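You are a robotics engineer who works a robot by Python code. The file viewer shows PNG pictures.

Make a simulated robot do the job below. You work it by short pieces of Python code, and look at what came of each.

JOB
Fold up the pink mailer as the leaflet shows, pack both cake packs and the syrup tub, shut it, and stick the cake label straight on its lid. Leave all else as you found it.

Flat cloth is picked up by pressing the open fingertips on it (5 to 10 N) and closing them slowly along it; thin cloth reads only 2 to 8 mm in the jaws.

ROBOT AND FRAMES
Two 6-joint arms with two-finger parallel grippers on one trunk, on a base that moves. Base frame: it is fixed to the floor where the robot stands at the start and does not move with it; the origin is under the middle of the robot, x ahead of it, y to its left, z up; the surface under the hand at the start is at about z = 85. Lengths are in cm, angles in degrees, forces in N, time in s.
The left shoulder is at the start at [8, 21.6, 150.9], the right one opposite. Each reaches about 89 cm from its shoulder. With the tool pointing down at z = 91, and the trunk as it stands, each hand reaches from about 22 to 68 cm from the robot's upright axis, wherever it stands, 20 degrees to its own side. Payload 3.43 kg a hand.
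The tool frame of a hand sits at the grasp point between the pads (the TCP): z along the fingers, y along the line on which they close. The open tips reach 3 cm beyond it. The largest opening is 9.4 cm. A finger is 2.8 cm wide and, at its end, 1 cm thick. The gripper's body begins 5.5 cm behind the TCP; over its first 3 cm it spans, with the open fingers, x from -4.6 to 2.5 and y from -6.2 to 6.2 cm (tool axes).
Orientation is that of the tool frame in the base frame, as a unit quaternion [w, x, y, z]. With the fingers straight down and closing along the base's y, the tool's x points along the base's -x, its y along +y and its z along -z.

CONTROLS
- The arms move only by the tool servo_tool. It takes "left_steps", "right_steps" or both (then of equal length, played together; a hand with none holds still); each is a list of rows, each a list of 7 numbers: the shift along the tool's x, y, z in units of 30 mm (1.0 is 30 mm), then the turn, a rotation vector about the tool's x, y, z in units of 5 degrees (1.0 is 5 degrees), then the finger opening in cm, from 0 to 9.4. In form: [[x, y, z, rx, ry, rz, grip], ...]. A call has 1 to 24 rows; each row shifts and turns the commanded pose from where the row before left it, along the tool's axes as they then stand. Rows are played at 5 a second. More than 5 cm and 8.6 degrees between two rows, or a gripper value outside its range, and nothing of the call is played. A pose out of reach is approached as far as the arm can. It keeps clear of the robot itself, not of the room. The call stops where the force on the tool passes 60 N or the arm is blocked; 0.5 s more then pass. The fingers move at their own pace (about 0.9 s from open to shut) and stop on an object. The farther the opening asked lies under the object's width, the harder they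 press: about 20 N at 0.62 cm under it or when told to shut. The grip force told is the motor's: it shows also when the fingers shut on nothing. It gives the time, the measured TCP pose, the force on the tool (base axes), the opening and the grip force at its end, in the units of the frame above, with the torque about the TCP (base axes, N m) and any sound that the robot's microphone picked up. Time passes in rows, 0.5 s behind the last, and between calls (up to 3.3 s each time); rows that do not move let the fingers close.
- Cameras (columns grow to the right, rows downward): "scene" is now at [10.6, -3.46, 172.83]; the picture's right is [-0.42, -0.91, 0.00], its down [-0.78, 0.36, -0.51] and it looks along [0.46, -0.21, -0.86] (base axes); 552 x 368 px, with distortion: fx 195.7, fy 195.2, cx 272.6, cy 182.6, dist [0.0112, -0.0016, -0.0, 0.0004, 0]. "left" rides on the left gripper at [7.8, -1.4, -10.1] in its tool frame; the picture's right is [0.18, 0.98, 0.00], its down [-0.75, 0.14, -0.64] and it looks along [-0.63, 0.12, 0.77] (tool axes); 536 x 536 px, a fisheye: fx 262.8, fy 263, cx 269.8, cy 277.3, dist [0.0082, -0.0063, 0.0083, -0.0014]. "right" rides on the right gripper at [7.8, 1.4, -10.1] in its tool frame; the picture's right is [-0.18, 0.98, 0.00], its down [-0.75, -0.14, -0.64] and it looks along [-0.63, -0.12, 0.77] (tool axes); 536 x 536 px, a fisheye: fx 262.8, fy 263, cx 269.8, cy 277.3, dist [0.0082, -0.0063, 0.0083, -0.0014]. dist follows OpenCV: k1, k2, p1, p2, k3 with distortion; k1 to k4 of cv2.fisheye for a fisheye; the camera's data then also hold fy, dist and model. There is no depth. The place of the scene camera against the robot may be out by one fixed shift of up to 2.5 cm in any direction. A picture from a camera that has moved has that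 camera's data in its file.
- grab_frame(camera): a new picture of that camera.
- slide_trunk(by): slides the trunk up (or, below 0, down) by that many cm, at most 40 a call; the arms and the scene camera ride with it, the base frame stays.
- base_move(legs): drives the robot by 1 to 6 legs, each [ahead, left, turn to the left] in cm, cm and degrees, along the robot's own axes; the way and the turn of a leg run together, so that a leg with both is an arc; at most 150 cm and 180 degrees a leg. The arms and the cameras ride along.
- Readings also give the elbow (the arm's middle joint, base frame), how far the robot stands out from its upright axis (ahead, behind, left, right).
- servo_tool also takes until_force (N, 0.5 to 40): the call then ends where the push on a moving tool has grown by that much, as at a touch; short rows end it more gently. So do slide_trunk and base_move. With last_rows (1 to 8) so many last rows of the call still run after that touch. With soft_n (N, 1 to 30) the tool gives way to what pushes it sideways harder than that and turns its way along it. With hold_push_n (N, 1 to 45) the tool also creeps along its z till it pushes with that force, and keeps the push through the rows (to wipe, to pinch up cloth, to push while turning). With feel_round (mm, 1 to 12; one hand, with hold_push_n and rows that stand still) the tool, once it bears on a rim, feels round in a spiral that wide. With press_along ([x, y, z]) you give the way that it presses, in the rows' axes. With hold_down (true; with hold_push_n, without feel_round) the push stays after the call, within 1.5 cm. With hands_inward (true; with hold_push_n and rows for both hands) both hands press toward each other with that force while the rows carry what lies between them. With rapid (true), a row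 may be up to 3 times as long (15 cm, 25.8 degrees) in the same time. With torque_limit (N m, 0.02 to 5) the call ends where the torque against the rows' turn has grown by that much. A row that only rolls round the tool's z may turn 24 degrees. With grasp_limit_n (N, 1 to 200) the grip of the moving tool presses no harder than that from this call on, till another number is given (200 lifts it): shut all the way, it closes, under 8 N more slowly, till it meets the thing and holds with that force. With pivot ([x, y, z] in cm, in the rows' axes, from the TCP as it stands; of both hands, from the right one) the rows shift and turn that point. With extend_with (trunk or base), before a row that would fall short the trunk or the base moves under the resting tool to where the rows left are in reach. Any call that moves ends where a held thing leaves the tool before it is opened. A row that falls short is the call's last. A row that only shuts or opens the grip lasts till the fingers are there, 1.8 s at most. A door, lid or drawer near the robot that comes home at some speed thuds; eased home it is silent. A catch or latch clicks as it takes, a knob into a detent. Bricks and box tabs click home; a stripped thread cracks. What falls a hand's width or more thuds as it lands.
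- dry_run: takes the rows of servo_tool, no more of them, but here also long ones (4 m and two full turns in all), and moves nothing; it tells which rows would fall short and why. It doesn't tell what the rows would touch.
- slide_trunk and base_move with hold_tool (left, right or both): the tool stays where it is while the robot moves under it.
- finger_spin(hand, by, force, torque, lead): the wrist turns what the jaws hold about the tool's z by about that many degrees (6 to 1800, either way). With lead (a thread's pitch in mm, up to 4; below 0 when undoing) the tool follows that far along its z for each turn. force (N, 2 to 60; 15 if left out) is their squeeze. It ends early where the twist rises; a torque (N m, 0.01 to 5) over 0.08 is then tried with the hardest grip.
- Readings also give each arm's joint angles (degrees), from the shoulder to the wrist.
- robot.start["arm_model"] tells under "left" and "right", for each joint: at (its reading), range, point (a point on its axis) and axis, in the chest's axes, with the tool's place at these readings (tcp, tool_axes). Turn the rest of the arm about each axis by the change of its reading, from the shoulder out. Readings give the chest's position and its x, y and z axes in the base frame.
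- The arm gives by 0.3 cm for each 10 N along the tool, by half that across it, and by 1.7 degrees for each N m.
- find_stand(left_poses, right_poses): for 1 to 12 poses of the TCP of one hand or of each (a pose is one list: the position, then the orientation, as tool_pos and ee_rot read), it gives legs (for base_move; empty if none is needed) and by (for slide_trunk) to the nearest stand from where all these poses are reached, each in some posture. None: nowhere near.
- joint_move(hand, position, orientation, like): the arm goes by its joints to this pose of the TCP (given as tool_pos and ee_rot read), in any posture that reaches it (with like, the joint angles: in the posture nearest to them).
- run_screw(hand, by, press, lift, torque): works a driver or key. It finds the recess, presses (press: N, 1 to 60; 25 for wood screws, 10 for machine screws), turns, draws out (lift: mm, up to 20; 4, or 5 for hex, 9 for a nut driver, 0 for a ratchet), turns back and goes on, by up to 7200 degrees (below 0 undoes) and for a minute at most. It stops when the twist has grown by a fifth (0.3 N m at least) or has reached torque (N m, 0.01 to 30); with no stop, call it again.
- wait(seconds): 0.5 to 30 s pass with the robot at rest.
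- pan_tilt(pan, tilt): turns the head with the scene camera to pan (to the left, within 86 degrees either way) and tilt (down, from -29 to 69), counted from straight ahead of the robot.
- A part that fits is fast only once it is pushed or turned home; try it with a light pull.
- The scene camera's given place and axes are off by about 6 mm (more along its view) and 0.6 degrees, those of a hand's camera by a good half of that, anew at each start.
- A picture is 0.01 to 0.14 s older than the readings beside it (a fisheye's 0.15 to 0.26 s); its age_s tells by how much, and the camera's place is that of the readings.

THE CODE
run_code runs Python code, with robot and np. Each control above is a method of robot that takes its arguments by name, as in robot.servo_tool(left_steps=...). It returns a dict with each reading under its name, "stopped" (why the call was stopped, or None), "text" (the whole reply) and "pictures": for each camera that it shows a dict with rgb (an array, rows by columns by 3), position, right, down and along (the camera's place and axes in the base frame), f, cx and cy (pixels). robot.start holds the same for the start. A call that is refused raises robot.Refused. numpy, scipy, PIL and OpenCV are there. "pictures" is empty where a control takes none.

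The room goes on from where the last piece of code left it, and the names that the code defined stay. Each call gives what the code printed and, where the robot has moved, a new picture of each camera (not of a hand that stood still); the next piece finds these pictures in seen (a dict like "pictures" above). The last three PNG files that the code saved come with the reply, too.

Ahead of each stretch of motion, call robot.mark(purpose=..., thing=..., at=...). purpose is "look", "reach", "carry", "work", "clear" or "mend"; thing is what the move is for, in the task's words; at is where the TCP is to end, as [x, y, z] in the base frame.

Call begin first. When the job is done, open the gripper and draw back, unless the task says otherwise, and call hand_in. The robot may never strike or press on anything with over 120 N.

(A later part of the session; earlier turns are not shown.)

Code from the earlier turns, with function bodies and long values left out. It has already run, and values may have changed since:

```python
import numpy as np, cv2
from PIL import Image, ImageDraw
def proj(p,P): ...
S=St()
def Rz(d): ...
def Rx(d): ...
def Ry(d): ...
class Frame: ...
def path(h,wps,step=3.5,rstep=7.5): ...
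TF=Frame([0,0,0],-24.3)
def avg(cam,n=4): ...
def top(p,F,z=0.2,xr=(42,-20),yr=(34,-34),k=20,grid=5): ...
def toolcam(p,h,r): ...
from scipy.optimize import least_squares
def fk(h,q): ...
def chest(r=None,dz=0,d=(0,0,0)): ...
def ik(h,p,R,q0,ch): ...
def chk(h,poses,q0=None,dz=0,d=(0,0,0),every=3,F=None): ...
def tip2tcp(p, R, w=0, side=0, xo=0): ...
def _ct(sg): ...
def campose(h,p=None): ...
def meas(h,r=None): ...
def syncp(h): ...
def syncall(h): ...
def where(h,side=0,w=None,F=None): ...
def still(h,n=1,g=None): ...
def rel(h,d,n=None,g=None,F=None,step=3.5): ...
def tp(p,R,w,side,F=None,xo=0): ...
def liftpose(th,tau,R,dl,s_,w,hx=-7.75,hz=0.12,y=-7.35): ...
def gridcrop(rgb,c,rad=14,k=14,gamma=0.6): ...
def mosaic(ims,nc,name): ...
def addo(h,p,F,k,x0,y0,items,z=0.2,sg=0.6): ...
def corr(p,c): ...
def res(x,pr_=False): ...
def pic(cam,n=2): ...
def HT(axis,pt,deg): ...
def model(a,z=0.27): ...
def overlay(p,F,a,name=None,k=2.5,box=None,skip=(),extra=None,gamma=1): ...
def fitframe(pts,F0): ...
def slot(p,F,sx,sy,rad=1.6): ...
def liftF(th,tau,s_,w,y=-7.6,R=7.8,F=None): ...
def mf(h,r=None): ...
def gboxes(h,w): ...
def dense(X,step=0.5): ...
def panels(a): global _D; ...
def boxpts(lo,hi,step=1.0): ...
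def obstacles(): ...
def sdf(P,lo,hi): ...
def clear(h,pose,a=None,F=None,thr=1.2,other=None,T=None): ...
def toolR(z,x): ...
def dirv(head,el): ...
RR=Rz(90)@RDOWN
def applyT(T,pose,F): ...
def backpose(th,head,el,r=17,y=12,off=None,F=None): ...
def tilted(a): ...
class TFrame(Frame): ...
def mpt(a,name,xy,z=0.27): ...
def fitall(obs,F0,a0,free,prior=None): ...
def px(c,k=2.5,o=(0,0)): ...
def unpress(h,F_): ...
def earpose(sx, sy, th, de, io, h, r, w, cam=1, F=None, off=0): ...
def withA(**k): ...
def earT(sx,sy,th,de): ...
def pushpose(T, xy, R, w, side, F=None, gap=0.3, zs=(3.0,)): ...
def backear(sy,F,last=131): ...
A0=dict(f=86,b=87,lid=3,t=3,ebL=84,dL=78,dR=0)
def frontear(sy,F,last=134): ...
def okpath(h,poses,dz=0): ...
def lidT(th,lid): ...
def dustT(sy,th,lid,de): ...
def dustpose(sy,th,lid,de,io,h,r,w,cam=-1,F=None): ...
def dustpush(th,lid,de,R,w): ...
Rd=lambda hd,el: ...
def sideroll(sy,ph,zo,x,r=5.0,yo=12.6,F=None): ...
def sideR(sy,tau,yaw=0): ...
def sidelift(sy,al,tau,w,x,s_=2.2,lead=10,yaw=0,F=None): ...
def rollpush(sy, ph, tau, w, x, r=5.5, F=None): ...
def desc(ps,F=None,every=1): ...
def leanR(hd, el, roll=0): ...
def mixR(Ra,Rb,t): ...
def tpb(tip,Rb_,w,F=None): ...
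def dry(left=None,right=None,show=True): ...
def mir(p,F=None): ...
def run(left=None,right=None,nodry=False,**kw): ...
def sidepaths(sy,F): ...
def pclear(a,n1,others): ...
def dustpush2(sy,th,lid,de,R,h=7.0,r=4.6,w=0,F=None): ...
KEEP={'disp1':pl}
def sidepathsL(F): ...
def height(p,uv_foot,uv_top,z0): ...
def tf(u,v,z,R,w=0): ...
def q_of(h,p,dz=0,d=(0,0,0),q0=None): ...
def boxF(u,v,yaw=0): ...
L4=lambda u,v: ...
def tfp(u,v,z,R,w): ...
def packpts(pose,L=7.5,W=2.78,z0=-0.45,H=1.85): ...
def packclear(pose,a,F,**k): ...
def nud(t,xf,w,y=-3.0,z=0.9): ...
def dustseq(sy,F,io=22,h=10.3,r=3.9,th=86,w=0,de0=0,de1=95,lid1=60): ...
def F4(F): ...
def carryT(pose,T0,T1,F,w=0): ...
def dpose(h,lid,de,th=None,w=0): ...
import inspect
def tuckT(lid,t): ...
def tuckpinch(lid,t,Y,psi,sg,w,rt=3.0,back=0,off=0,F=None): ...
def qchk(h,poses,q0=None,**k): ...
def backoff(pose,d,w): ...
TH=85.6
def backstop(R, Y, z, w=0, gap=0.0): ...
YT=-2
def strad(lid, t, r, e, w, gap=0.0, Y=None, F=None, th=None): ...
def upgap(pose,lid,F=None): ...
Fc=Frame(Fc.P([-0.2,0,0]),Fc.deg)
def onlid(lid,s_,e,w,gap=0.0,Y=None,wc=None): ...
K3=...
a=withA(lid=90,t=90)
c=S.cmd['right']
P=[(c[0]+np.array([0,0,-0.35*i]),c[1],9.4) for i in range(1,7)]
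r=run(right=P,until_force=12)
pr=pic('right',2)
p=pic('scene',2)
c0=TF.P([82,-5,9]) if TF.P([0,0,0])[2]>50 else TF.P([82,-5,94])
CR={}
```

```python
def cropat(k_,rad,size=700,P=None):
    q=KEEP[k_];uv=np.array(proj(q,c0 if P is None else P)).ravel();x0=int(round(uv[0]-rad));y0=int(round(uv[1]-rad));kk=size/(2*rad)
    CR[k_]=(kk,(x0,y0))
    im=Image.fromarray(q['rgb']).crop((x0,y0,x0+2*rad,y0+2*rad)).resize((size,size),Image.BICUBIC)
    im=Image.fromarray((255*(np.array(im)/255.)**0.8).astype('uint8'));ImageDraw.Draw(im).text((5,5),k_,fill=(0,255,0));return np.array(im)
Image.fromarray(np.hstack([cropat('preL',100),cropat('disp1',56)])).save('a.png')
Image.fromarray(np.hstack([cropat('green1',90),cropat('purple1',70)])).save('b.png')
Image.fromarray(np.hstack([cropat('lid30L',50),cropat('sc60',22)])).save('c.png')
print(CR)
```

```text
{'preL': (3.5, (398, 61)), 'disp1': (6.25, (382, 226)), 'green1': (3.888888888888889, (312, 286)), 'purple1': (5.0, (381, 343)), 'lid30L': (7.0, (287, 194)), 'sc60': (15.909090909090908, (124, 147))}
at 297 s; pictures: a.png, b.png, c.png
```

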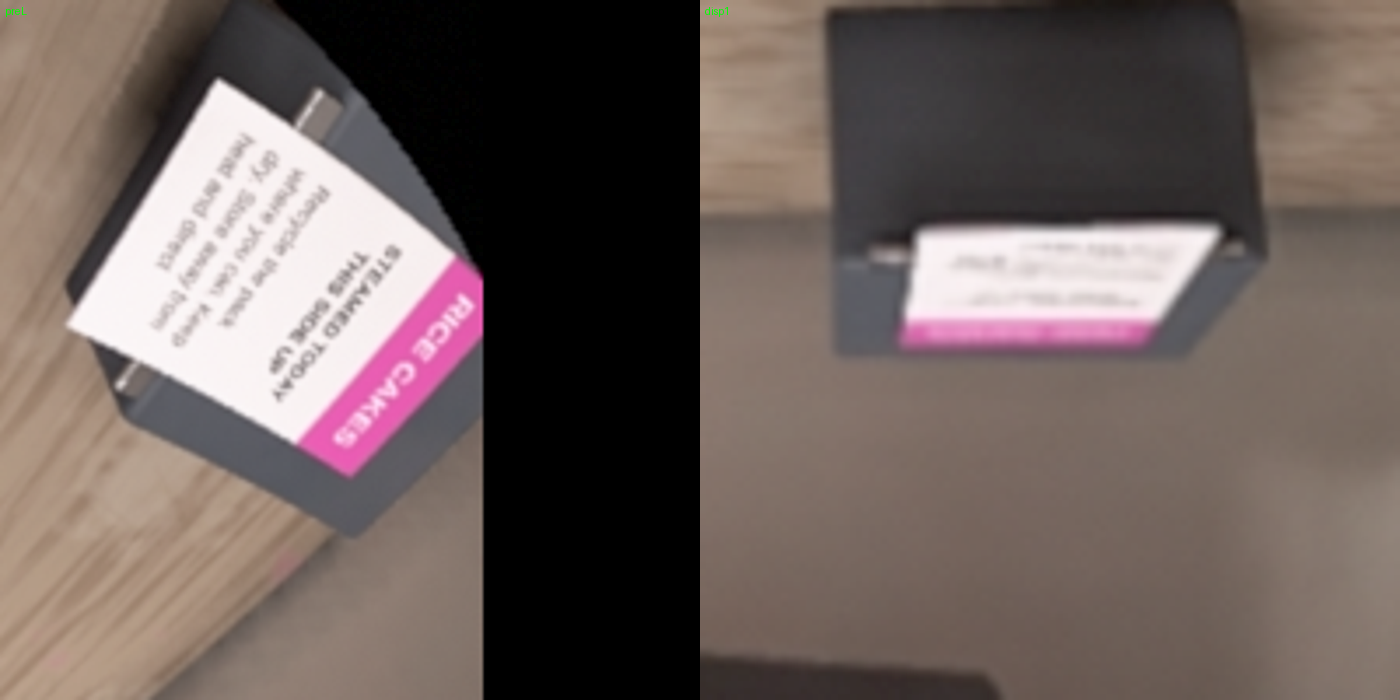

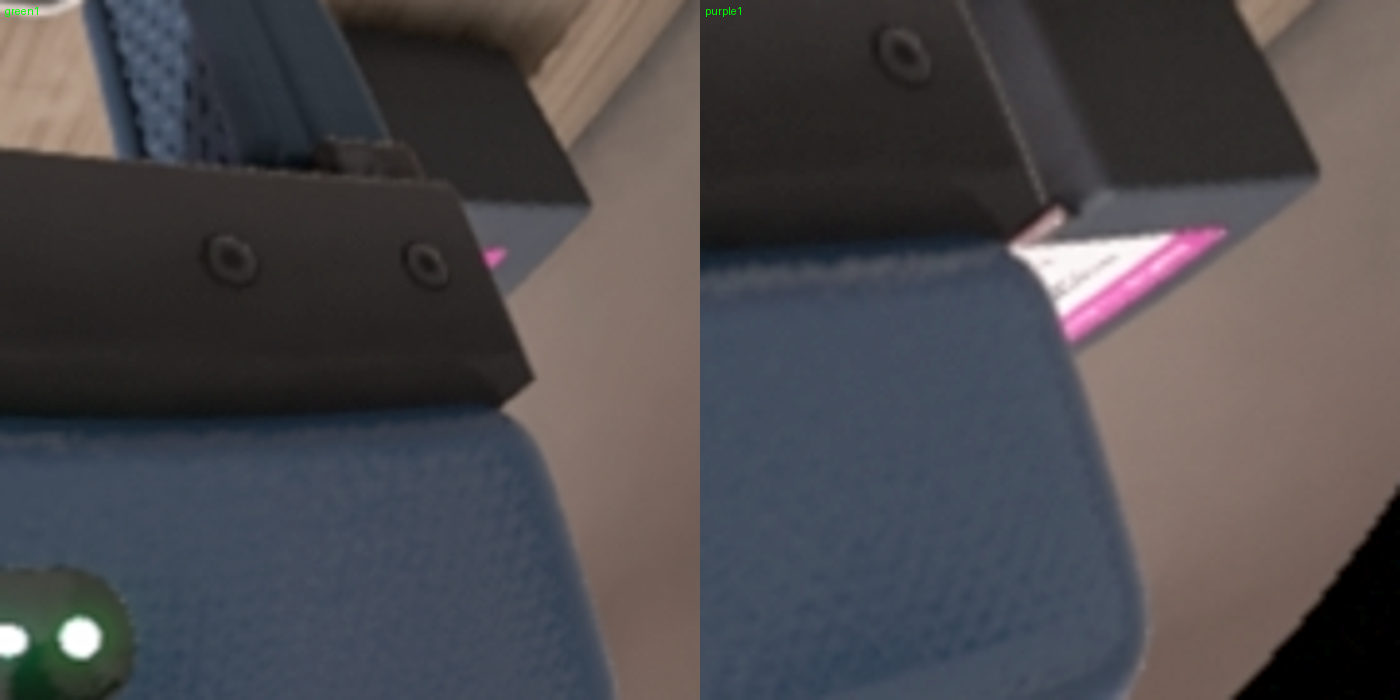

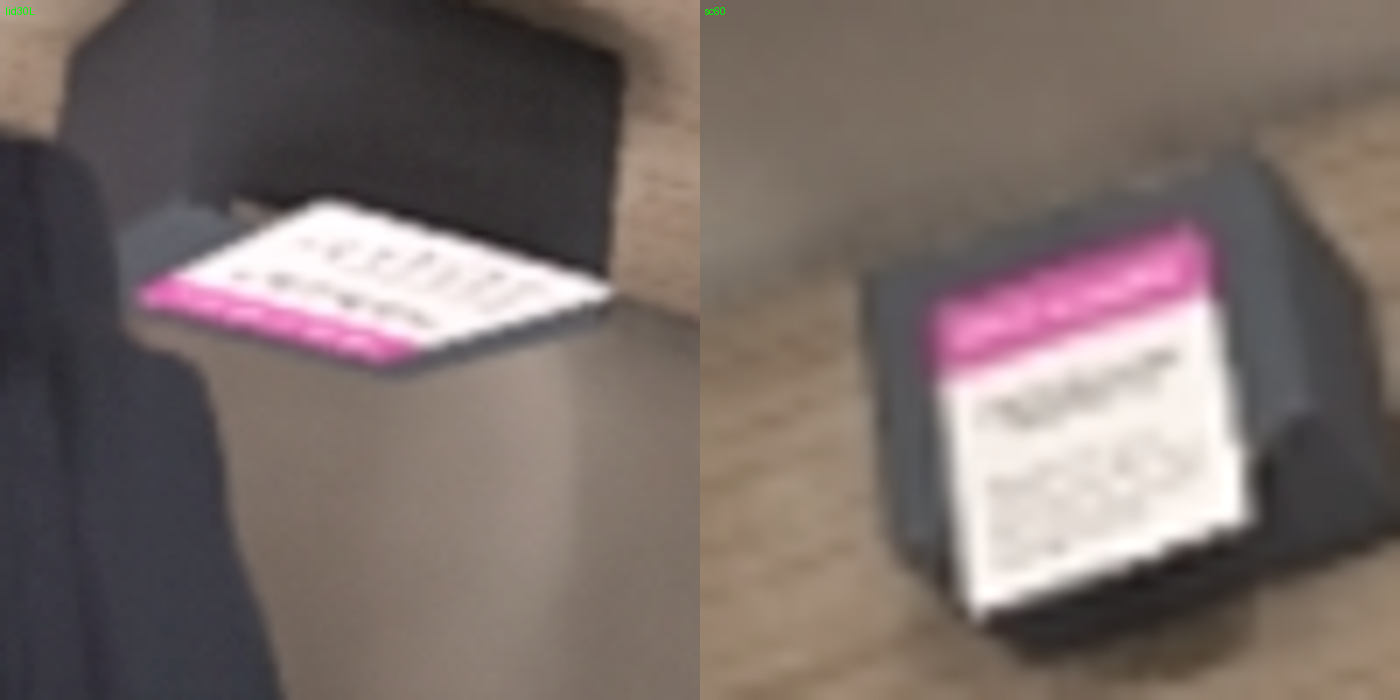

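```python
def PX(k_,xy): return px(xy,CR[k_][0],CR[k_][1])
OBSL={'BL':[('preL',(218,78)),('disp1',(522,226)),('lid30L',(615,293)),('sc60',(275,615))],
'BR':[('preL',(66,324)),('disp1',(218,228)),('lid30L',(330,198)),('sc60',(553,520))],
'TR':[('preL',(350,478)),('disp1',(202,346)),('lid30L',(137,298)),('sc60',(500,225))],
'TL':[('disp1',(446,344)),('lid30L',(385,363)),('sc60',(228,305)),('purple1',(526,232))],
'barL':[('preL',(320,90)),('disp1',(543,245)),('purple1',(362,208))],
'barR':[('preL',(118,385)),('disp1',(172,255)),('lid30L',(232,203))],
'topFR':[('preL',(122,412)),('disp1',(135,265)),('lid30L',(183,203))],
'topBR':[('preL',(355,538)),('disp1',(137,355))],
'topBL':[('disp1',(490,355)),('purple1',(620,175)),('green1',(590,205))]}
LB={}
for n_,L_ in OBSL.items():
    def f(x): return np.concatenate([np.array(proj(KEEP[k_],x)).ravel()-PX(k_,xy) for k_,xy in L_])
    s_=least_squares(f,c0,diff_step=1e-4);LB[n_]=s_.x
    print(n_,TF.inv(s_.x).round(2),s_.fun.round(1))
print('w',np.linalg.norm(LB['BL']-LB['BR']),np.linalg.norm(LB['TL']-LB['TR']),'l',np.linalg.norm(LB['BL']-LB['TL']),np.linalg.norm(LB['BR']-LB['TR']))
```

```text
BL [75.57 -1.3  92.41] [ 0.1  1.   0.5 -0.1  1.6 -0.6 -0.1 -0.2]
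BR [75.52 -8.97 92.32] [-0.   0.9  0.7 -0.5  0.6 -0.3  0.1 -0.1]
TR [86.9  -9.09 92.52] [-0.   0.9  0.4 -0.3  0.8 -0.7 -0.1  0.1]
TL [86.81 -1.56 92.66] [-0.6  0.4  0.6 -0.4  0.4  0.4  0.4  0.1]
barL [77.99 -0.17 92.23] [-0.7  0.4  0.6  0.3  0.6 -0.3]
barR [ 78.01 -10.13  92.19] [ 0.   1.2  0.4 -0.8  1.  -0.3]
topFR [ 78.72 -10.99  92.17] [-0.1  2.   1.2 -1.1  1.4 -0.8]
topBR [ 89.61 -11.13  92.12] [-0.1  0.4  0.6 -0.5]
topBL [89.21  0.51 92.36] [ 0.1 -0.  -0.3  0.2  0.3 -0.2]
w 7.662506237664771 7.535122713859538 l 11.252343080196777 11.388768953792264
at 297 s; pictures: none, as the robot has not moved
```

```python
def cr(q,box,k,rot=0):
    im=Image.fromarray(q['rgb']).crop(box);im=im.resize((int(im.width*k),int(im.height*k)),Image.LANCZOS)
    return im.rotate(rot,expand=True,resample=Image.BICUBIC)
cr(KEEP['lid60R'],(0,200,120,290),11,180).save('a.png')
cr(KEEP['sc60'],(285,110,340,150),22,0).save('b.png')
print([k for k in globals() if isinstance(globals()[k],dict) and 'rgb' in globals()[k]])
import glob;print(glob.glob('*.png'),glob.glob('/tmp/*.png'))
```

```text
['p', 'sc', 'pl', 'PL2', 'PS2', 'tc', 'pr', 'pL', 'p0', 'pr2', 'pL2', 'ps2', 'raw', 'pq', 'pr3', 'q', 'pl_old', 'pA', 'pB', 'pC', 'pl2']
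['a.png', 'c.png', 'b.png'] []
at 297 s; pictures: a.png, b.png
```

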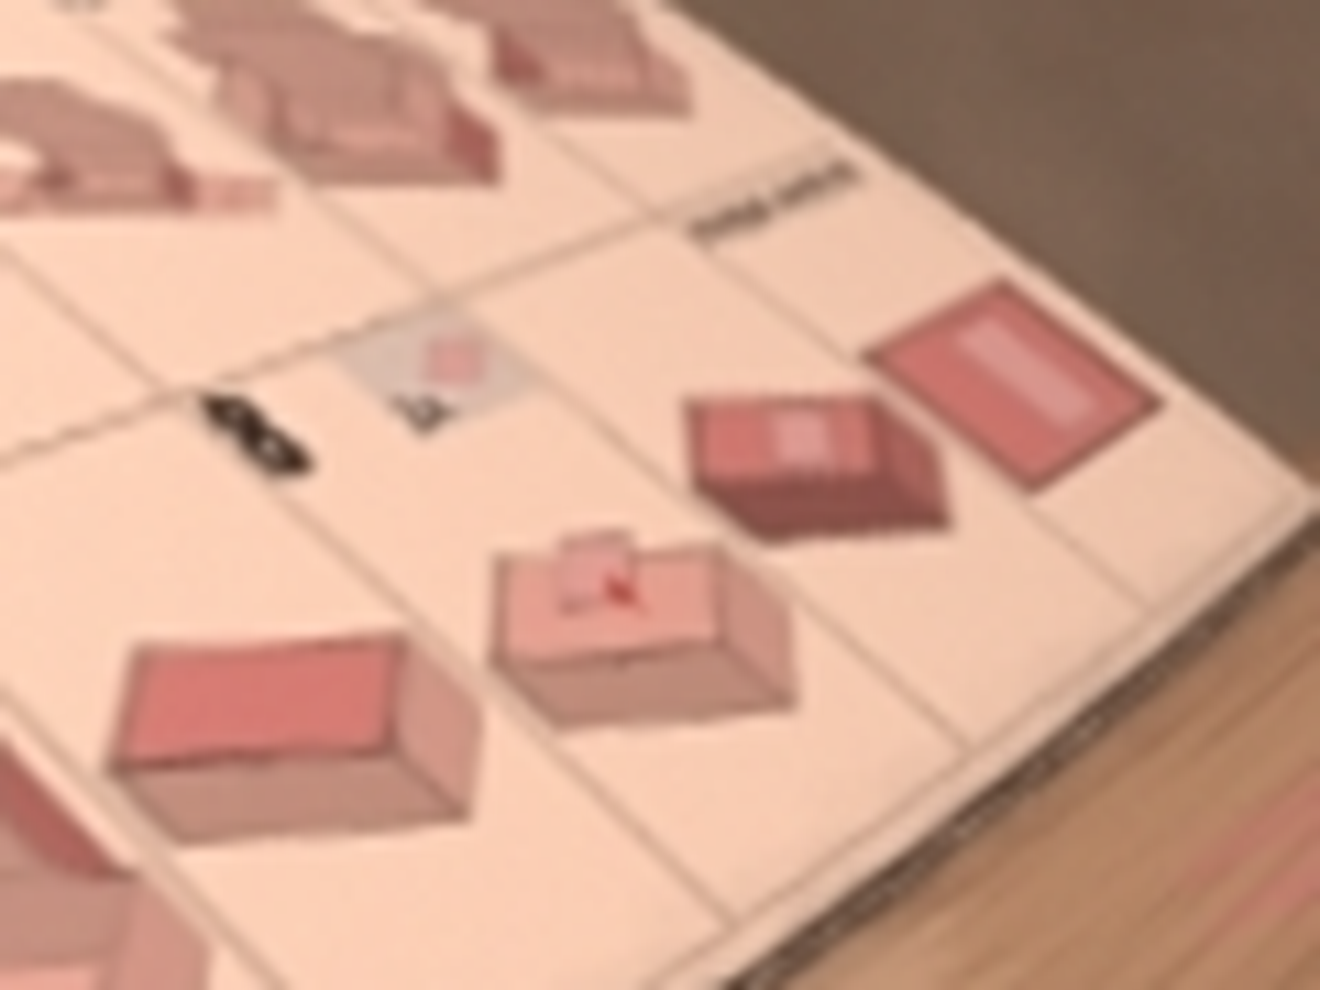

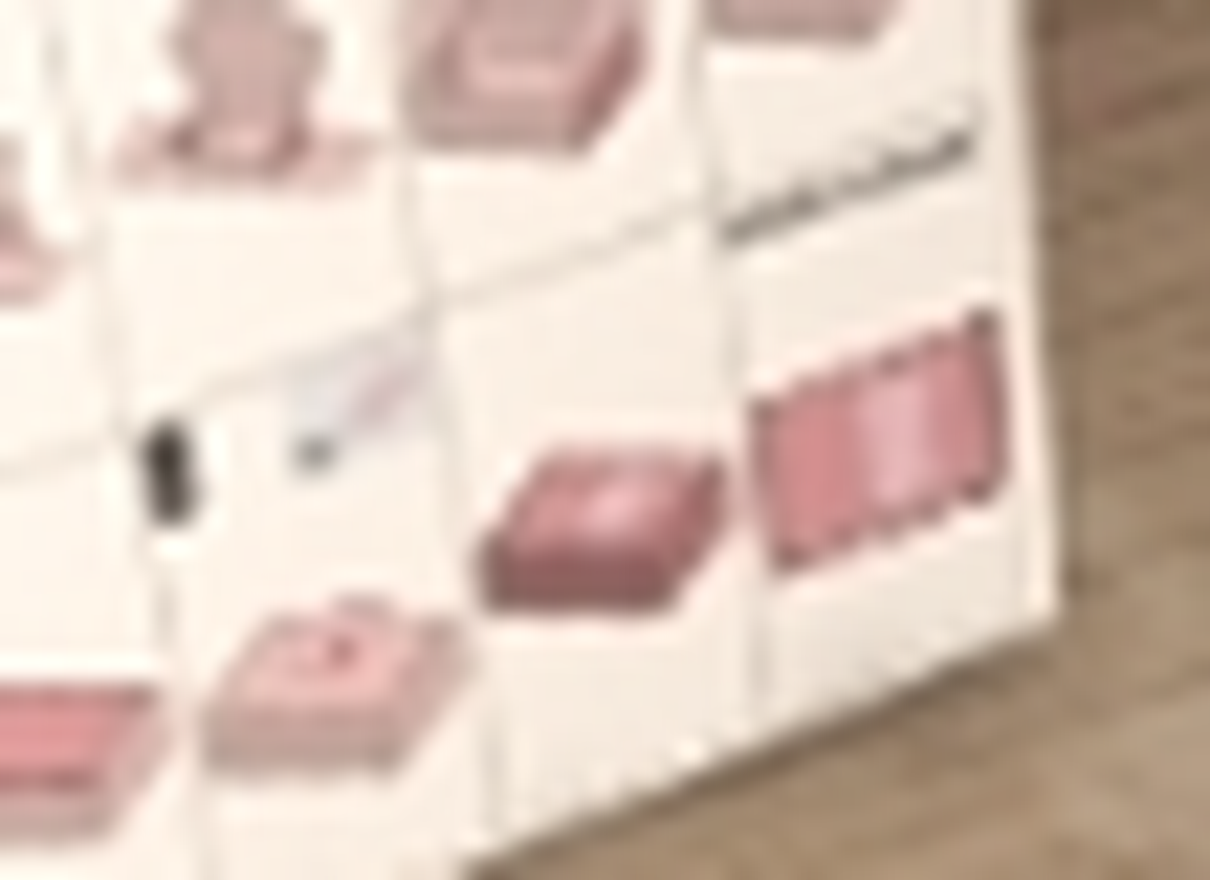

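```python
src=np.float32([[862,355],[1003,275],[1165,402],[1032,493]]);dst=np.float32([[-12.45,8.1],[12.45,8.1],[12.45,-8.1],[-12.45,-8.1]])
H=cv2.getPerspectiveTransform(src,dst)
print(cv2.perspectiveTransform(np.float32([[[950,335],[990,314],[1103,407],[1065,432]]]),H).round(1))
im=np.array(Image.open('a.png'))
H2=cv2.getPerspectiveTransform(src,np.float32((dst*[1,-1]+[16,11])*25))
Image.fromarray(cv2.warpPerspective(im,H2,(800,550),flags=cv2.INTER_CUBIC)).save('a.png')
pl=pic('left',2)
o=(20,20)
ob=[(pr,px((732,110),3,o),'f',(-15.6,-11.95),0.13),(pr,px((683,166),3,o),'lid',(31.2,-11.15),0.0),(pr,px((14,457),3,o),'lid',(15.75,-11.15),0.0),
(p,px((372,768),11,(170,160)),'f',(-7.9,12.2),0.0),(p,px((243,357),11,(170,160)),'lid',(15.75,11.15),0.0),(p,px((780,150),11,(170,160)),'lid',(15.75,-11.15),0.0),(p,px((328,675),11,(170,160)),'lid',(31.2,11.15),0.0)]
res_=fitall(ob[:6],Fc,withA(lid=96.5,t=88),['x','y','yaw','f'])
a1,F1=res_[0],res_[1]
overlay(pr,F1,a1,'b.png',k=3,box=(0,20,380,380),gamma=0.8)
overlay(p,F1,a1,'c.png',k=11,box=(170,160,270,240))
print(TF.inv(F1.P([0,0,0])),F1.deg-TF.deg)
```

```text
[[[-1.2  5.9]
  [ 5.7  5.8]
  [ 5.2 -5.6]
  [-1.8 -5.6]]]
{'x': -2.19, 'y': -0.12, 'yaw': -0.83, 'f': 89.32} res [-0.1, -0.6, 1.6, 0.6, -3.6, 1.5, 1.8, 1.1, 0.7, -0.9, -0.4, -0.1]
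[ 53.76088241 -32.92692772  85.        ] 0.15593284724295486
at 297 s; pictures: a.png, b.png, c.png
```

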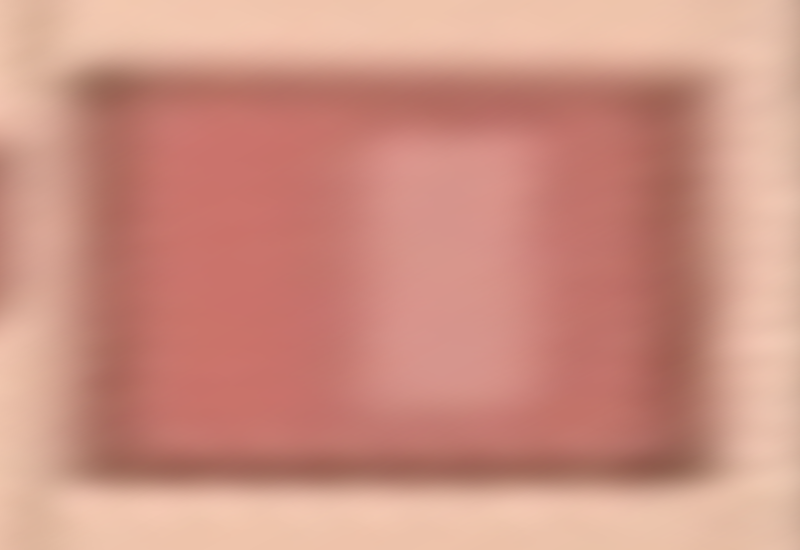

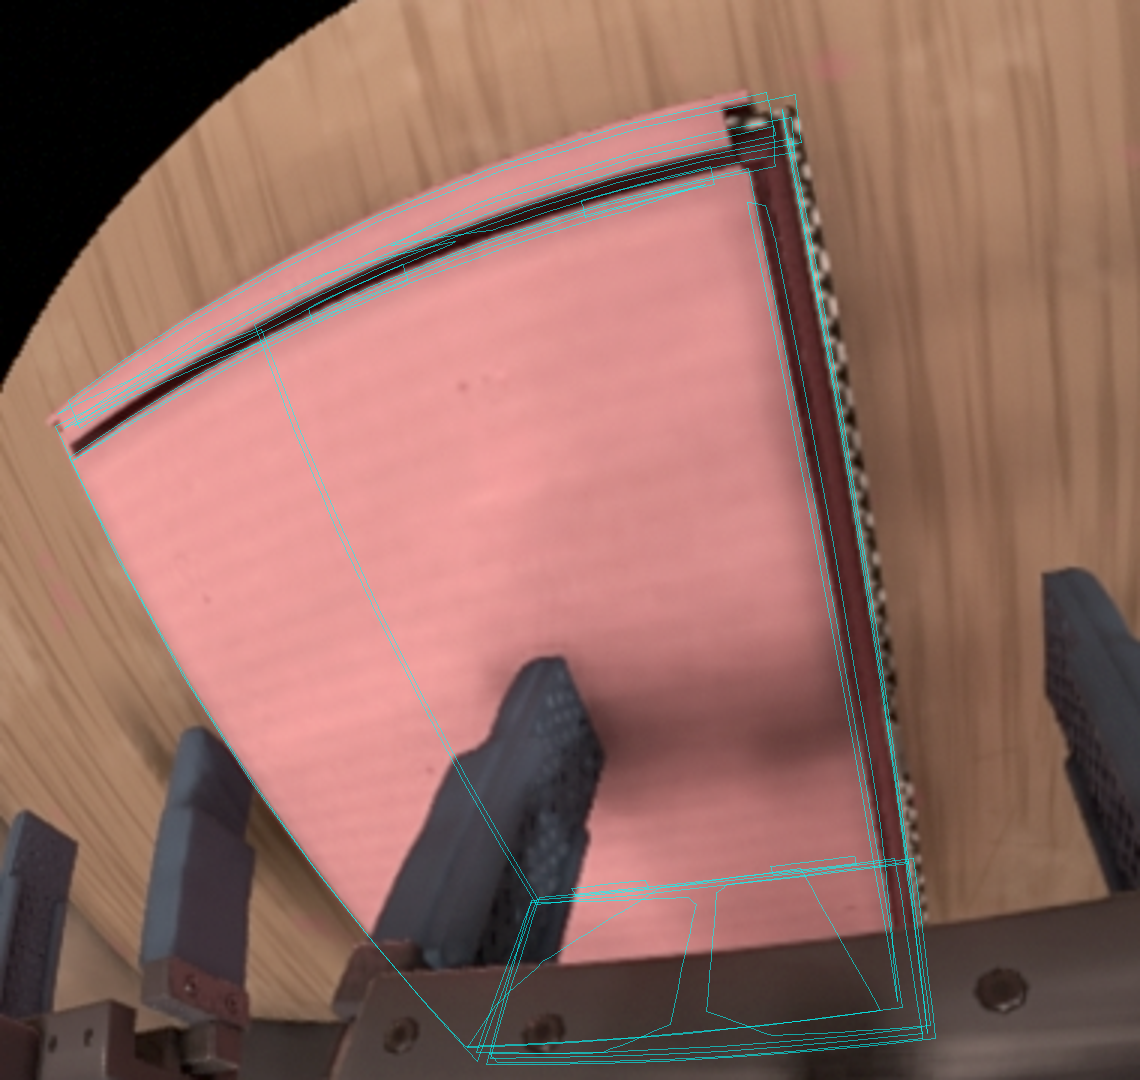

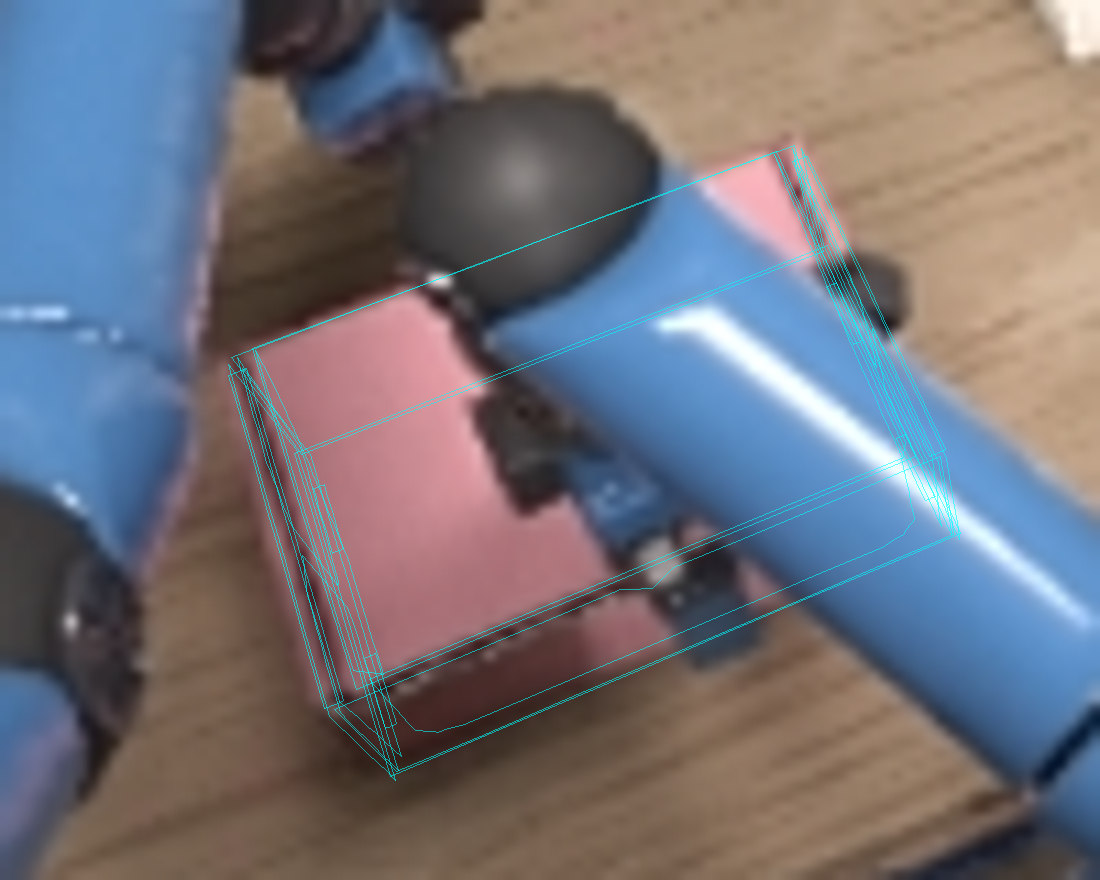

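```python
Fc=F1;S.F=Fc;A0['lid']=96;A0['t']=88;A0['f']=88
a=withA()
hl=np.degrees(np.arctan2(*(TF.inv((LB['TL']+LB['TR'])/2)-TF.inv((LB['BL']+LB['BR'])/2))[[1,0]]));print('label heading',hl)
LF=Frame(np.r_[((LB['BL']+LB['BR'])/2)[:2],85.0],TF.deg-0.6)   # origin under the free end's middle
ZL=7.38
def fwd(pitch,cam=1,yaw=0): return Rz(yaw)@toolR(dirv(0,pitch),[0,cam,0])
def lab(x,z,pitch,w,cam=1,y=0,yaw=0,F=None): return tp([x,y,z],fwd(pitch,cam,yaw),w,0,F or LF)
syncp('left');syncp('right')
Rl0_=LF.R.T@S.cmd['left'][1];t0=LF.inv(S.cmd['left'][0]+3*S.cmd['left'][1][:,2]);print(t0,Rl0_.T.round(2))
for cam in (1,-1):
    R1_=fwd(5,cam)
    W_=[tp(t0+[0,2,7],Rl0_,7,0,LF),tp([-6,-14,17],mixR(Rl0_,R1_,0.45),4,0,LF),tp([-6,-3,12],mixR(Rl0_,R1_,0.85),2.6,0,LF),lab(-3,ZL+0.25,5,2.6,cam),lab(1.7,ZL,5,2.6,cam),lab(-8,ZL+4,5,0,cam),lab(-3.5,12,15,0,cam,y=-2,F=Fc),lab(-3.5,9.6,20,0,cam,y=-2,F=Fc)]
    P=path('left',W_);print('cam',cam,len(P));chk('left',P,every=3,F=TF)
```

```text
label heading -0.977584362551318
[ -4.54305567 -29.10119624   6.7673908 ] [[ 0.03  0.94 -0.34]
 [ 0.98  0.04  0.19]
 [ 0.19 -0.33 -0.92]]
cam 1 31
0 [-14.  41.  44.  17. -70. -80.] e0.00 mg42 dq9 elb [ 36. -18. 122.] wr [ 66. -26. 116.] 
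3 [-11.  33.  68.  14. -80. -79.] e0.00 mg35 dq12 elb [ 32. -16. 118.] wr [ 63. -22. 121.] 
6 [ -6.  17.  90.   9. -68. -85.] e0.00 mg47 dq6 elb [ 24. -13. 113.] wr [ 55. -17. 119.] 
9 [  0.   7.  92.  11. -43. -95.] e0.00 mg55 dq10 elb [ 18. -12. 111.] wr [ 50. -12. 113.] 
12 [   7.    4.   79.   47.  -14. -137.] e0.00 mg35 dq26 elb [ 16. -11. 111.] wr [ 47.  -7. 103.] BAD
13 [   9.    8.   66.  118.  -12. -209.] e0.00 mg-37 dq72 elb [ 19. -10. 111.] wr [48. -6. 99.] BAD
14 [  10.   16.   46.  155.  -25. -248.] e0.00 mg-76 dq39 elb [ 23.  -9. 113.] wr [49. -5. 95.] BAD
15 [   9.   22.   35.  159.  -29. -253.] e0.00 mg-81 dq11 elb [ 27.  -9. 115.] wr [51. -5. 95.] BAD
16 [   9.   35.   12.  165.  -39. -259.] e0.17 mg-87 dq23 elb [ 33.  -8. 119.] wr [54. -5. 95.] BAD
17 [   9.   18.   46.  155.  -24. -247.] e0.00 mg-75 dq33 elb [ 24.  -9. 113.] wr [51. -5. 96.] BAD
18 [  10.    9.   60.  144.  -19. -236.] e0.00 mg-64 dq15 elb [ 19. -10. 112.] wr [47. -5. 97.] BAD
19 [  11.    3.   71.  132.  -16. -224.] e0.00 mg-52 dq12 elb [ 15. -11. 111.] wr [44. -5. 98.] BAD
20 [   7.   -1.   77.  140.  -11. -231.] e0.00 mg-59 dq8 elb [ 13. -11. 110.] wr [42. -8. 99.] BAD
21 [   1.   -5.   81.  164.   -7. -254.] e0.00 mg-82 dq24 elb [ 11. -12. 110.] wr [ 41. -11.  99.] BAD
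22 [  -4.   -7.   85.  223.   -6. -312.] e0.00 mg-140 dq59 elb [  9. -12. 110.] wr [ 39. -14. 100.] BAD
23 [ -11.   -9.   88.  257.  -11. -345.] e0.00 mg-173 dq34 elb [  8. -11. 110.] wr [ 37. -17. 100.] BAD
24 [ -18.  -11.   90.  269.  -17. -355.] e0.00 mg-183 dq12 elb [  7. -11. 110.] wr [ 36. -20. 101.] BAD
25 [ -25.  -12.   92.  274.  -25. -360.] e0.00 mg-188 dq7 elb [  6. -10. 110.] wr [ 34. -23. 101.] BAD
26 [ -32.  -12.   93.  278.  -32. -362.] e0.00 mg-190 dq7 elb [  7.  -9. 110.] wr [ 32. -26. 102.] BAD
27 [ -40.  -12.   93.  280.  -39. -363.] e0.00 mg-191 dq7 elb [  7.  -9. 110.] wr [ 31. -29. 102.] BAD
28 [ -47.  -10.   93.  282.  -46. -363.] e0.00 mg-191 dq7 elb [  8.  -9. 110.] wr [ 29. -32. 103.] BAD
29 [ -53.   -9.   92.  284.  -53. -363.] e0.00 mg-191 dq7 elb [  9. -10. 110.] wr [ 28. -35. 103.] BAD
30 [ -52.   -8.   91.  290.  -52. -367.] e0.00 mg-195 dq6 elb [  9. -11. 110.] wr [ 28. -35. 103.] BAD
cam -1 42
0 [-14.  41.  44.  17. -70. -80.] e0.00 mg42 dq9 elb [ 36. -18. 122.] wr [ 66. -26. 116.] 
3 [-10.  37.  60.  22. -80. -75.] e0.00 mg35 dq5 elb [ 34. -16. 120.] wr [ 66. -21. 120.] 
6 [ -2.  30.  68.  36. -78. -66.] e0.00 mg37 dq5 elb [ 31. -12. 117.] wr [ 63. -14. 118.] 
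9 [  5.  24.  72.  49. -73. -57.] e0.00 mg42 dq4 elb [ 28. -10. 115.] wr [ 60.  -7. 115.] 
12 [ 11.  18.  75.  61. -66. -49.] e0.00 mg49 dq4 elb [ 24.  -9. 113.] wr [ 56.  -3. 112.] 
15 [ 14.  14.  72.  75. -55. -45.] e0.00 mg60 dq5 elb [ 22.  -9. 112.] wr [ 52.  -1. 106.] 
18 [ 15.  11.  68.  90. -44. -43.] e0.00 mg66 dq5 elb [ 20.  -9. 112.] wr [ 49.  -1. 102.] 
21 [ 15.   8.  65. 109. -32. -43.] e0.00 mg55 dq7 elb [ 19.  -9. 111.] wr [47. -2. 99.] 
24 [ 11.  13.  51. 142. -25. -61.] e0.00 mg22 dq12 elb [ 22.  -9. 112.] wr [48. -4. 96.] 
27 [  9.  35.  12. 165. -39. -79.] e0.17 mg-1 dq23 elb [ 33.  -8. 119.] wr [54. -5. 95.] BAD
28 [  9.  49. -21. 168. -58. -85.] e0.00 mg-23 dq33 elb [ 39.  -7. 126.] wr [51. -5. 96.] BAD
29 [ 10.  54. -35. 168. -67. -86.] e0.00 mg-37 dq15 elb [ 41.  -6. 128.] wr [47. -5. 97.] BAD
30 [ 11.  57. -47. 168. -74. -88.] e0.00 mg-49 dq11 elb [ 42.  -5. 130.] wr [44. -5. 98.] BAD
31 [  7.  58. -52. 173. -77. -89.] e0.00 mg-54 dq5 elb [ 42.  -8. 131.] wr [42. -8. 99.] BAD
32 [  1.  59. -56. 178. -80. -90.] e0.00 mg-58 dq5 elb [ 43. -11. 131.] wr [ 41. -11.  99.] BAD
33 [ -4.  60. -60. 184. -82. -90.] e0.00 mg-62 dq6 elb [ 43. -14. 132.] wr [ 39. -14. 100.] BAD
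34 [-11.  60. -63. 191. -84. -89.] e0.00 mg-65 dq6 elb [ 43. -18. 132.] wr [ 37. -17. 100.] BAD
35 [-18.  61. -65. 197. -84. -89.] e0.00 mg-67 dq7 elb [ 42. -22. 132.] wr [ 36. -20. 101.] BAD
36 [-25.  61. -67. 205. -84. -88.] e0.00 mg-69 dq7 elb [ 40. -26. 132.] wr [ 34. -23. 101.] BAD
37 [-32.  62. -68. 212. -83. -87.] e0.00 mg-70 dq7 elb [ 38. -30. 133.] wr [ 32. -26. 102.] BAD
38 [-40.  63. -68. 219. -81. -86.] e0.00 mg-70 dq7 elb [ 36. -33. 133.] wr [ 31. -29. 102.] BAD
39 [-47.  64. -68. 226. -79. -87.] e0.00 mg-70 dq7 elb [ 33. -36. 134.] wr [ 29. -32. 103.] BAD
40 [-53.  65. -67. 233. -76. -88.] e0.00 mg-69 dq7 elb [ 31. -39. 135.] wr [ 28. -35. 103.] BAD
41 [-52.  64. -66. 232. -71. -89.] e0.00 mg-68 dq6 elb [ 31. -39. 134.] wr [ 28. -35. 103.] BAD
at 297 s; pictures: none, as the robot has not moved
```

```python
def q_at(h,pose,qs,dz=0,d=(0,0,0)):
    q,t=qchk(h,[pose]*3,q0=np.array(qs,float),dz=dz,d=d,F=TF);return t[-1][2:]
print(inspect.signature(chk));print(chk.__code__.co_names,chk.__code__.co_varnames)
q0=chk('left',[S.cmd['left'][:2]+(0,)]);print(q0)
for dz,dv in ((-8,0),(-12,0),(-16,0),(-8,10),(-8,16),(-12,16)):
    d=TF.R@np.array([0,dv,0.])
    for yaw in (0,10):
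        print('dz',dz,'dv',dv,'yaw',yaw)
        seed=[5,10,0,70,-60 if (dv or yaw) else 40,-20,-30 if (dv or yaw) else -130] if len(q0)==7 else [5,10,70,-60 if (dv or yaw) else 40,-20,-30 if (dv or yaw) else -130]
        for ps_ in (lab(-3,ZL+0.4,7,0,1,yaw=yaw),lab(1.7,ZL,7,0,1,yaw=yaw),lab(-3.5,9.6,18,0,1,y=-2,F=Fc,yaw=yaw)):
            print('    ',q_at('left',ps_,seed,dz,d))
```

```text
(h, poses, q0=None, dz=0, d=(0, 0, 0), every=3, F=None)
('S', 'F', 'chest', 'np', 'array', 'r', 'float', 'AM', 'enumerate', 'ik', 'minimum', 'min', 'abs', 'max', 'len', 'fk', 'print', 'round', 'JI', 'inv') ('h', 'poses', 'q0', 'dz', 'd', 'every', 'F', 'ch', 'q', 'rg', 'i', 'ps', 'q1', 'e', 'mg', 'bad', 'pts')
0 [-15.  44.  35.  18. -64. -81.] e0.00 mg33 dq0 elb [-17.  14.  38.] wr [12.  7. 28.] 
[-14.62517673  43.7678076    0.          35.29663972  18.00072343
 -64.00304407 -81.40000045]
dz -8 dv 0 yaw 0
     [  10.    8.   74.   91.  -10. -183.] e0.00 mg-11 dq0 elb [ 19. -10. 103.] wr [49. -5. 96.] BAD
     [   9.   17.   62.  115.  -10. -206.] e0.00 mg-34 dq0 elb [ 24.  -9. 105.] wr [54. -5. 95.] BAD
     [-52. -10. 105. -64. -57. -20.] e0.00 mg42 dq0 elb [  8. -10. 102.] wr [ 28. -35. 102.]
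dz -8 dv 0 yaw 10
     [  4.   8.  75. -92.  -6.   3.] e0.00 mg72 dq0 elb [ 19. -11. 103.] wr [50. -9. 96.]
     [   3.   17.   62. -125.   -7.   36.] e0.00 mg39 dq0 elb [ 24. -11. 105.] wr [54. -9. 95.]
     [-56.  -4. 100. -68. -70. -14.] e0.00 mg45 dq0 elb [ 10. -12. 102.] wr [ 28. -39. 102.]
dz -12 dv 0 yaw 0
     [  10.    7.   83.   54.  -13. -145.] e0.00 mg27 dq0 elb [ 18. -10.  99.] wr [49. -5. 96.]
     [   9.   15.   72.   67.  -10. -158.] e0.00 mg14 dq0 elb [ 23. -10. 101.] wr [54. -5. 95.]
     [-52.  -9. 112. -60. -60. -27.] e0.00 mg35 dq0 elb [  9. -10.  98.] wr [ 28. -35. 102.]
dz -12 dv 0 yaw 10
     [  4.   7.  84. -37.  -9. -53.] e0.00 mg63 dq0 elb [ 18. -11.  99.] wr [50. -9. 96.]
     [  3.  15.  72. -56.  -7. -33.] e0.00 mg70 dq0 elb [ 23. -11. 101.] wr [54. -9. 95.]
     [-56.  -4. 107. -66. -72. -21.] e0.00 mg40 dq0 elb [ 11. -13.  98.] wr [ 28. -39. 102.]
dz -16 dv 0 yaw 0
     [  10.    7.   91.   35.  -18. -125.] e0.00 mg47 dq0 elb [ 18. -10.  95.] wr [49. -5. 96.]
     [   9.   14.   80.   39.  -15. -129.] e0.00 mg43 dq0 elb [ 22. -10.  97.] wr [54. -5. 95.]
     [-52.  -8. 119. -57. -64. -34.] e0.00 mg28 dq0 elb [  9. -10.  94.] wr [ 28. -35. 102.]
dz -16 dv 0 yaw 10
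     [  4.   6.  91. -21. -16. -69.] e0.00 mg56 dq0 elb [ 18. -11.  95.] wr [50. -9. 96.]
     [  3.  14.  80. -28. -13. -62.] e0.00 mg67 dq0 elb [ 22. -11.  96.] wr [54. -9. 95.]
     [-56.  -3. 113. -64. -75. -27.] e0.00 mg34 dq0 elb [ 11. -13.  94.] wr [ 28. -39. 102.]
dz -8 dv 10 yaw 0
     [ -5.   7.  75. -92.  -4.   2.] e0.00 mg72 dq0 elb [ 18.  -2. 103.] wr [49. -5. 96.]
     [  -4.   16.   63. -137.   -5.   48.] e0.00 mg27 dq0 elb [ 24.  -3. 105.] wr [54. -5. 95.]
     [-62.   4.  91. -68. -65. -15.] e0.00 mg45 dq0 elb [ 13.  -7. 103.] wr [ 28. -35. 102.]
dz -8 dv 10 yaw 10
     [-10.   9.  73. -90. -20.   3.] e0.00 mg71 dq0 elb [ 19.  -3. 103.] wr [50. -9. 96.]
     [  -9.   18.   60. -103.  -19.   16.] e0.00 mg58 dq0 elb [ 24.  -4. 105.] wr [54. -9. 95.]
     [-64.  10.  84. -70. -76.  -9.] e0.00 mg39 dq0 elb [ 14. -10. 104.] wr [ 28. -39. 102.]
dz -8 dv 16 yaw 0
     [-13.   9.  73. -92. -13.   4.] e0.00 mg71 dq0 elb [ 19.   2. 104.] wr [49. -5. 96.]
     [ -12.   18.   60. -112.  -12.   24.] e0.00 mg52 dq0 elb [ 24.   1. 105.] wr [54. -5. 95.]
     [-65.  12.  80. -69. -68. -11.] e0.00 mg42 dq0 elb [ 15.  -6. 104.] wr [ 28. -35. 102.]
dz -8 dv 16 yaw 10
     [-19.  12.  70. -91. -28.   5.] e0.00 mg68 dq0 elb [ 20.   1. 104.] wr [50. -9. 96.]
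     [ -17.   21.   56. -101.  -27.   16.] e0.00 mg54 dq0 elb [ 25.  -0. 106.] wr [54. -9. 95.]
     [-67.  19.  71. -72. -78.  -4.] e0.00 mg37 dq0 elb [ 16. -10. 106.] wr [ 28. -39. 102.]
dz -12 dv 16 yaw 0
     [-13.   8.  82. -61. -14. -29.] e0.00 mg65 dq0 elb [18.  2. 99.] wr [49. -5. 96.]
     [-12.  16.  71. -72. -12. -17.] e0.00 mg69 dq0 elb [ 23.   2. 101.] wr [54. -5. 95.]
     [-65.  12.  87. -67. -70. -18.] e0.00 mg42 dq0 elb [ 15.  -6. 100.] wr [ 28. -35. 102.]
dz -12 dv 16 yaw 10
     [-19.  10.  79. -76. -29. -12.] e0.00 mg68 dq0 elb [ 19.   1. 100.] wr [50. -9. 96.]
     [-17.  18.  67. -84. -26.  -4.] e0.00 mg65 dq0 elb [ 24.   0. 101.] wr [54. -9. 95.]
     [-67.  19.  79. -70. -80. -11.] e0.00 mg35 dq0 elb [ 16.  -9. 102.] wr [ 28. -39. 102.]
at 297 s; pictures: none, as the robot has not moved
```

```python
DZ=-17
def upz(pose,d): return (pose[0]+np.array([0,0,d]),)+tuple(pose[1:])
Rpr=Ry(-10)@Rx(35)@RR
WAIT=tp([2.5,-8.5,16.5],Rpr,0,0,Fc)
PIT=6
PRL=lab(-3.2,ZL+0.5,PIT,2.6)
R1_=fwd(PIT,1)
WL=[tp(t0+[0.3,2,6.5],Rl0_,7.5,0,LF),tp([-3.5,-17,21],mixR(Rl0_,R1_,0.42),4.5,0,LF),upz(PRL,-DZ)]
PL_=path('left',WL)
cr_=S.cmd['right'];Rr0_=Fc.R.T@cr_[1];tr=Fc.inv(cr_[0]+3*cr_[1][:,2])
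WRp=[tp(tr+[0,0,1.5],Rr0_,9.4,0,Fc)+(1,),tp(tr+[0.8,-0.5,5],mixR(Rr0_,Rpr,0.2),7,0,Fc),upz(WAIT,-DZ)]
PR_=path('right',WRp)
print(len(PL_),len(PR_))
qL=chk('left',PL_,every=3,F=TF);qR=chk('right',PR_,every=3,F=TF)
for h,P in (('left',PL_),('right',PR_)):
    for i,p_ in enumerate(P):
        c=clear(h,p_,a,Fc,1.6)
        if c: print(h,i,c)
print('down');print(clear('left',PRL,a,Fc,3),clear('right',WAIT,a,Fc,4))
chk('right',[WAIT]+[tp([x,y,8],Rpr,0,0,Fc) for x,y in ((4.5,-2),(5,1),(0,1),(-4,1),(-4,-5))],q0=qR,dz=DZ,every=1,F=TF)
print(dry(PL_,PR_,show=False)[:600])
```

```text
13 10
0 [-14.  41.  46.  17. -72. -80.] e0.00 mg43 dq11 elb [ 36. -18. 122.] wr [ 66. -25. 117.] 
3 [-11.  30.  74.  12. -78. -79.] e0.00 mg37 dq9 elb [ 31. -16. 117.] wr [ 62. -21. 122.] 
6 [ -7.  20.  93.   7. -70. -83.] e0.00 mg45 dq5 elb [ 26. -14. 114.] wr [ 56. -17. 123.] 
9 [  0.  10.  98.   8. -46. -93.] e0.00 mg49 dq9 elb [ 20. -12. 112.] wr [ 51. -11. 118.] 
12 [  10.    6.   93.   35.  -18. -125.] e0.00 mg47 dq17 elb [ 17. -10. 111.] wr [ 49.  -5. 112.] 
0 [ -28.   12.   95.    0. -107.  -63.] e0.00 mg8 dq3 elb [ 20. -50. 112.] wr [ 47. -35. 118.] 
3 [ -20.   12.  106.   10. -111.  -67.] e0.00 mg4 dq4 elb [ 20. -51. 112.] wr [ 48. -41. 124.] 
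4 [ -17.   13.  109.   14. -113.  -69.] e0.00 mg2 dq4 elb [ 21. -51. 112.] wr [ 49. -43. 126.] BAD
5 [ -13.   15.  111.   19. -116.  -69.] e0.00 mg-1 dq5 elb [ 23. -52. 113.] wr [ 50. -46. 129.] BAD
6 [  -9.   18.  113.   25. -118.  -69.] e0.00 mg-3 dq5 elb [ 24. -52. 113.] wr [ 51. -48. 131.] BAD
7 [  -6.   20.  113.   30. -119.  -68.] e0.00 mg-4 dq6 elb [ 26. -53. 114.] wr [ 51. -50. 133.] BAD
8 [  -3.   23.  113.   36. -121.  -67.] e0.00 mg-6 dq6 elb [ 28. -54. 115.] wr [ 52. -53. 135.] BAD
9 [   0.   26.  113.   42. -121.  -65.] e0.00 mg-6 dq6 elb [ 29. -55. 116.] wr [ 53. -55. 137.] BAD
right 0 ['lid:f- 1.2']
down
['tray:body2 2.4', 'packs:cam 0.8', 'table:body 2.5'] []
0 [   0.   26.  113.   42. -121.  -65.] e0.00 mg-6 dq0 elb [ 29. -55.  99.] wr [ 53. -55. 120.] BAD
1 [  -8.   22.  102.   35. -105.  -70.] e0.00 mg10 dq16 elb [ 27. -52.  97.] wr [ 55. -48. 112.] 
2 [ -12.   23.   99.   33. -103.  -68.] e0.00 mg12 dq4 elb [ 27. -51.  98.] wr [ 55. -45. 112.] 
3 [ -13.   17.  110.   33. -105.  -65.] e0.00 mg10 dq11 elb [ 23. -52.  96.] wr [ 50. -45. 112.] 
4 [ -14.   11.  118.   33. -107.  -63.] e0.00 mg8 dq8 elb [ 20. -52.  95.] wr [ 46. -45. 112.] 
5 [  -5.   10.  120.   37. -111.  -69.] e0.00 mg4 dq9 elb [ 20. -54.  95.] wr [ 46. -51. 112.] 
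right hand would fall short: row 7, 8, 9, 10 (row 7: joint 5 at its end (1 is at the shoulder); short by 3.5 cm and 4.0 degrees; no clear posture reaches the last pose from here; it does with the base -10.0 cm ahead and 0.0 to the left; it does with the tool turned by [-4.0, -12.0, -9.0] degrees about the base axes; with extend_with the robot looks for a place from which the rows are in reach)
at 297 s; pictures: scene
```

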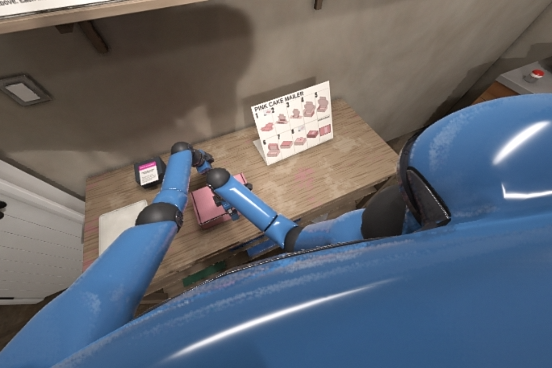

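```python
Rwt=Ry(-24)@Rx(33)@RR
WAIT=tp([2.0,-9.5,14.0],Rwt,0,0,Fc)
WRp=[tp(tr+[0,0,1.5],Rr0_,9.4,0,Fc)+(1,),tp(tr+[1.5,-0.7,5.5],mixR(Rr0_,Rwt,0.28),7,0,Fc),upz(WAIT,-DZ)]
PR_=path('right',WRp)
qR=chk('right',PR_,every=3,F=TF)
print(clear('right',WAIT,a,Fc,4.5))
robot.mark(purpose='reach',thing='cake label (right hand lets go of the lid)',at=[float(x) for x in PRL[0]])
r=run(left=PL_,right=PR_,quiet=True)
print(r['text'][:560])
pl=pic('left',2);pr=pic('right',2);p=pic('scene',2)
overlay(pr,Fc,a,'b.png',k=2,gamma=0.8)
overlay(p,Fc,a,'c.png',k=7,box=(115,125,290,250))
```

```text
0 [ -28.   12.   95.    0. -107.  -63.] e0.00 mg8 dq3 elb [ 20. -50. 112.] wr [ 47. -35. 118.] 
3 [ -19.    9.  110.   10. -106.  -70.] e0.00 mg9 dq5 elb [ 19. -52. 111.] wr [ 46. -42. 124.] 
6 [  -7.   12.  119.   24. -109.  -76.] e0.00 mg6 dq5 elb [ 21. -53. 112.] wr [ 47. -50. 130.] 
8 [   1.   16.  121.   36. -110.  -77.] e0.00 mg5 dq6 elb [ 24. -55. 113.] wr [ 48. -55. 134.] 
[]
time: 300.1
left_tool_pos: [61.38, -33.45, 110.09]
left_ee_rot: [0.562, 0.628, 0.402, 0.358]
left_ft_force: [0.0, 0.9, -0.2]
left_moment: [-0.02, 0.0, 0.01]
left_width: 2.65
left_gripper_force: 0.0
left_joint angles: [9.8, 6.8, 0.0, 92.2, 33.8, -18.5, -123.5]
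left_elbow: [12.24, -16.83, 111.35]
right_tool_pos: [32.05, -62.76, 118.36]
right_ee_rot: [0.339, -0.559, 0.756, -0.014]
right_ft_force: [0.4, -0.4, -0.2]
right_moment: [-0.01, 0.0, -0.03]
right_width: 0.01
right_gripper_force: 16.1
right_joint angles: [0.6, 17.1, 0.0, 120.4, 35.9, -110.3, -77.0]
ri
at 300 s; pictures: scene, right, left, b.png, c.png
```

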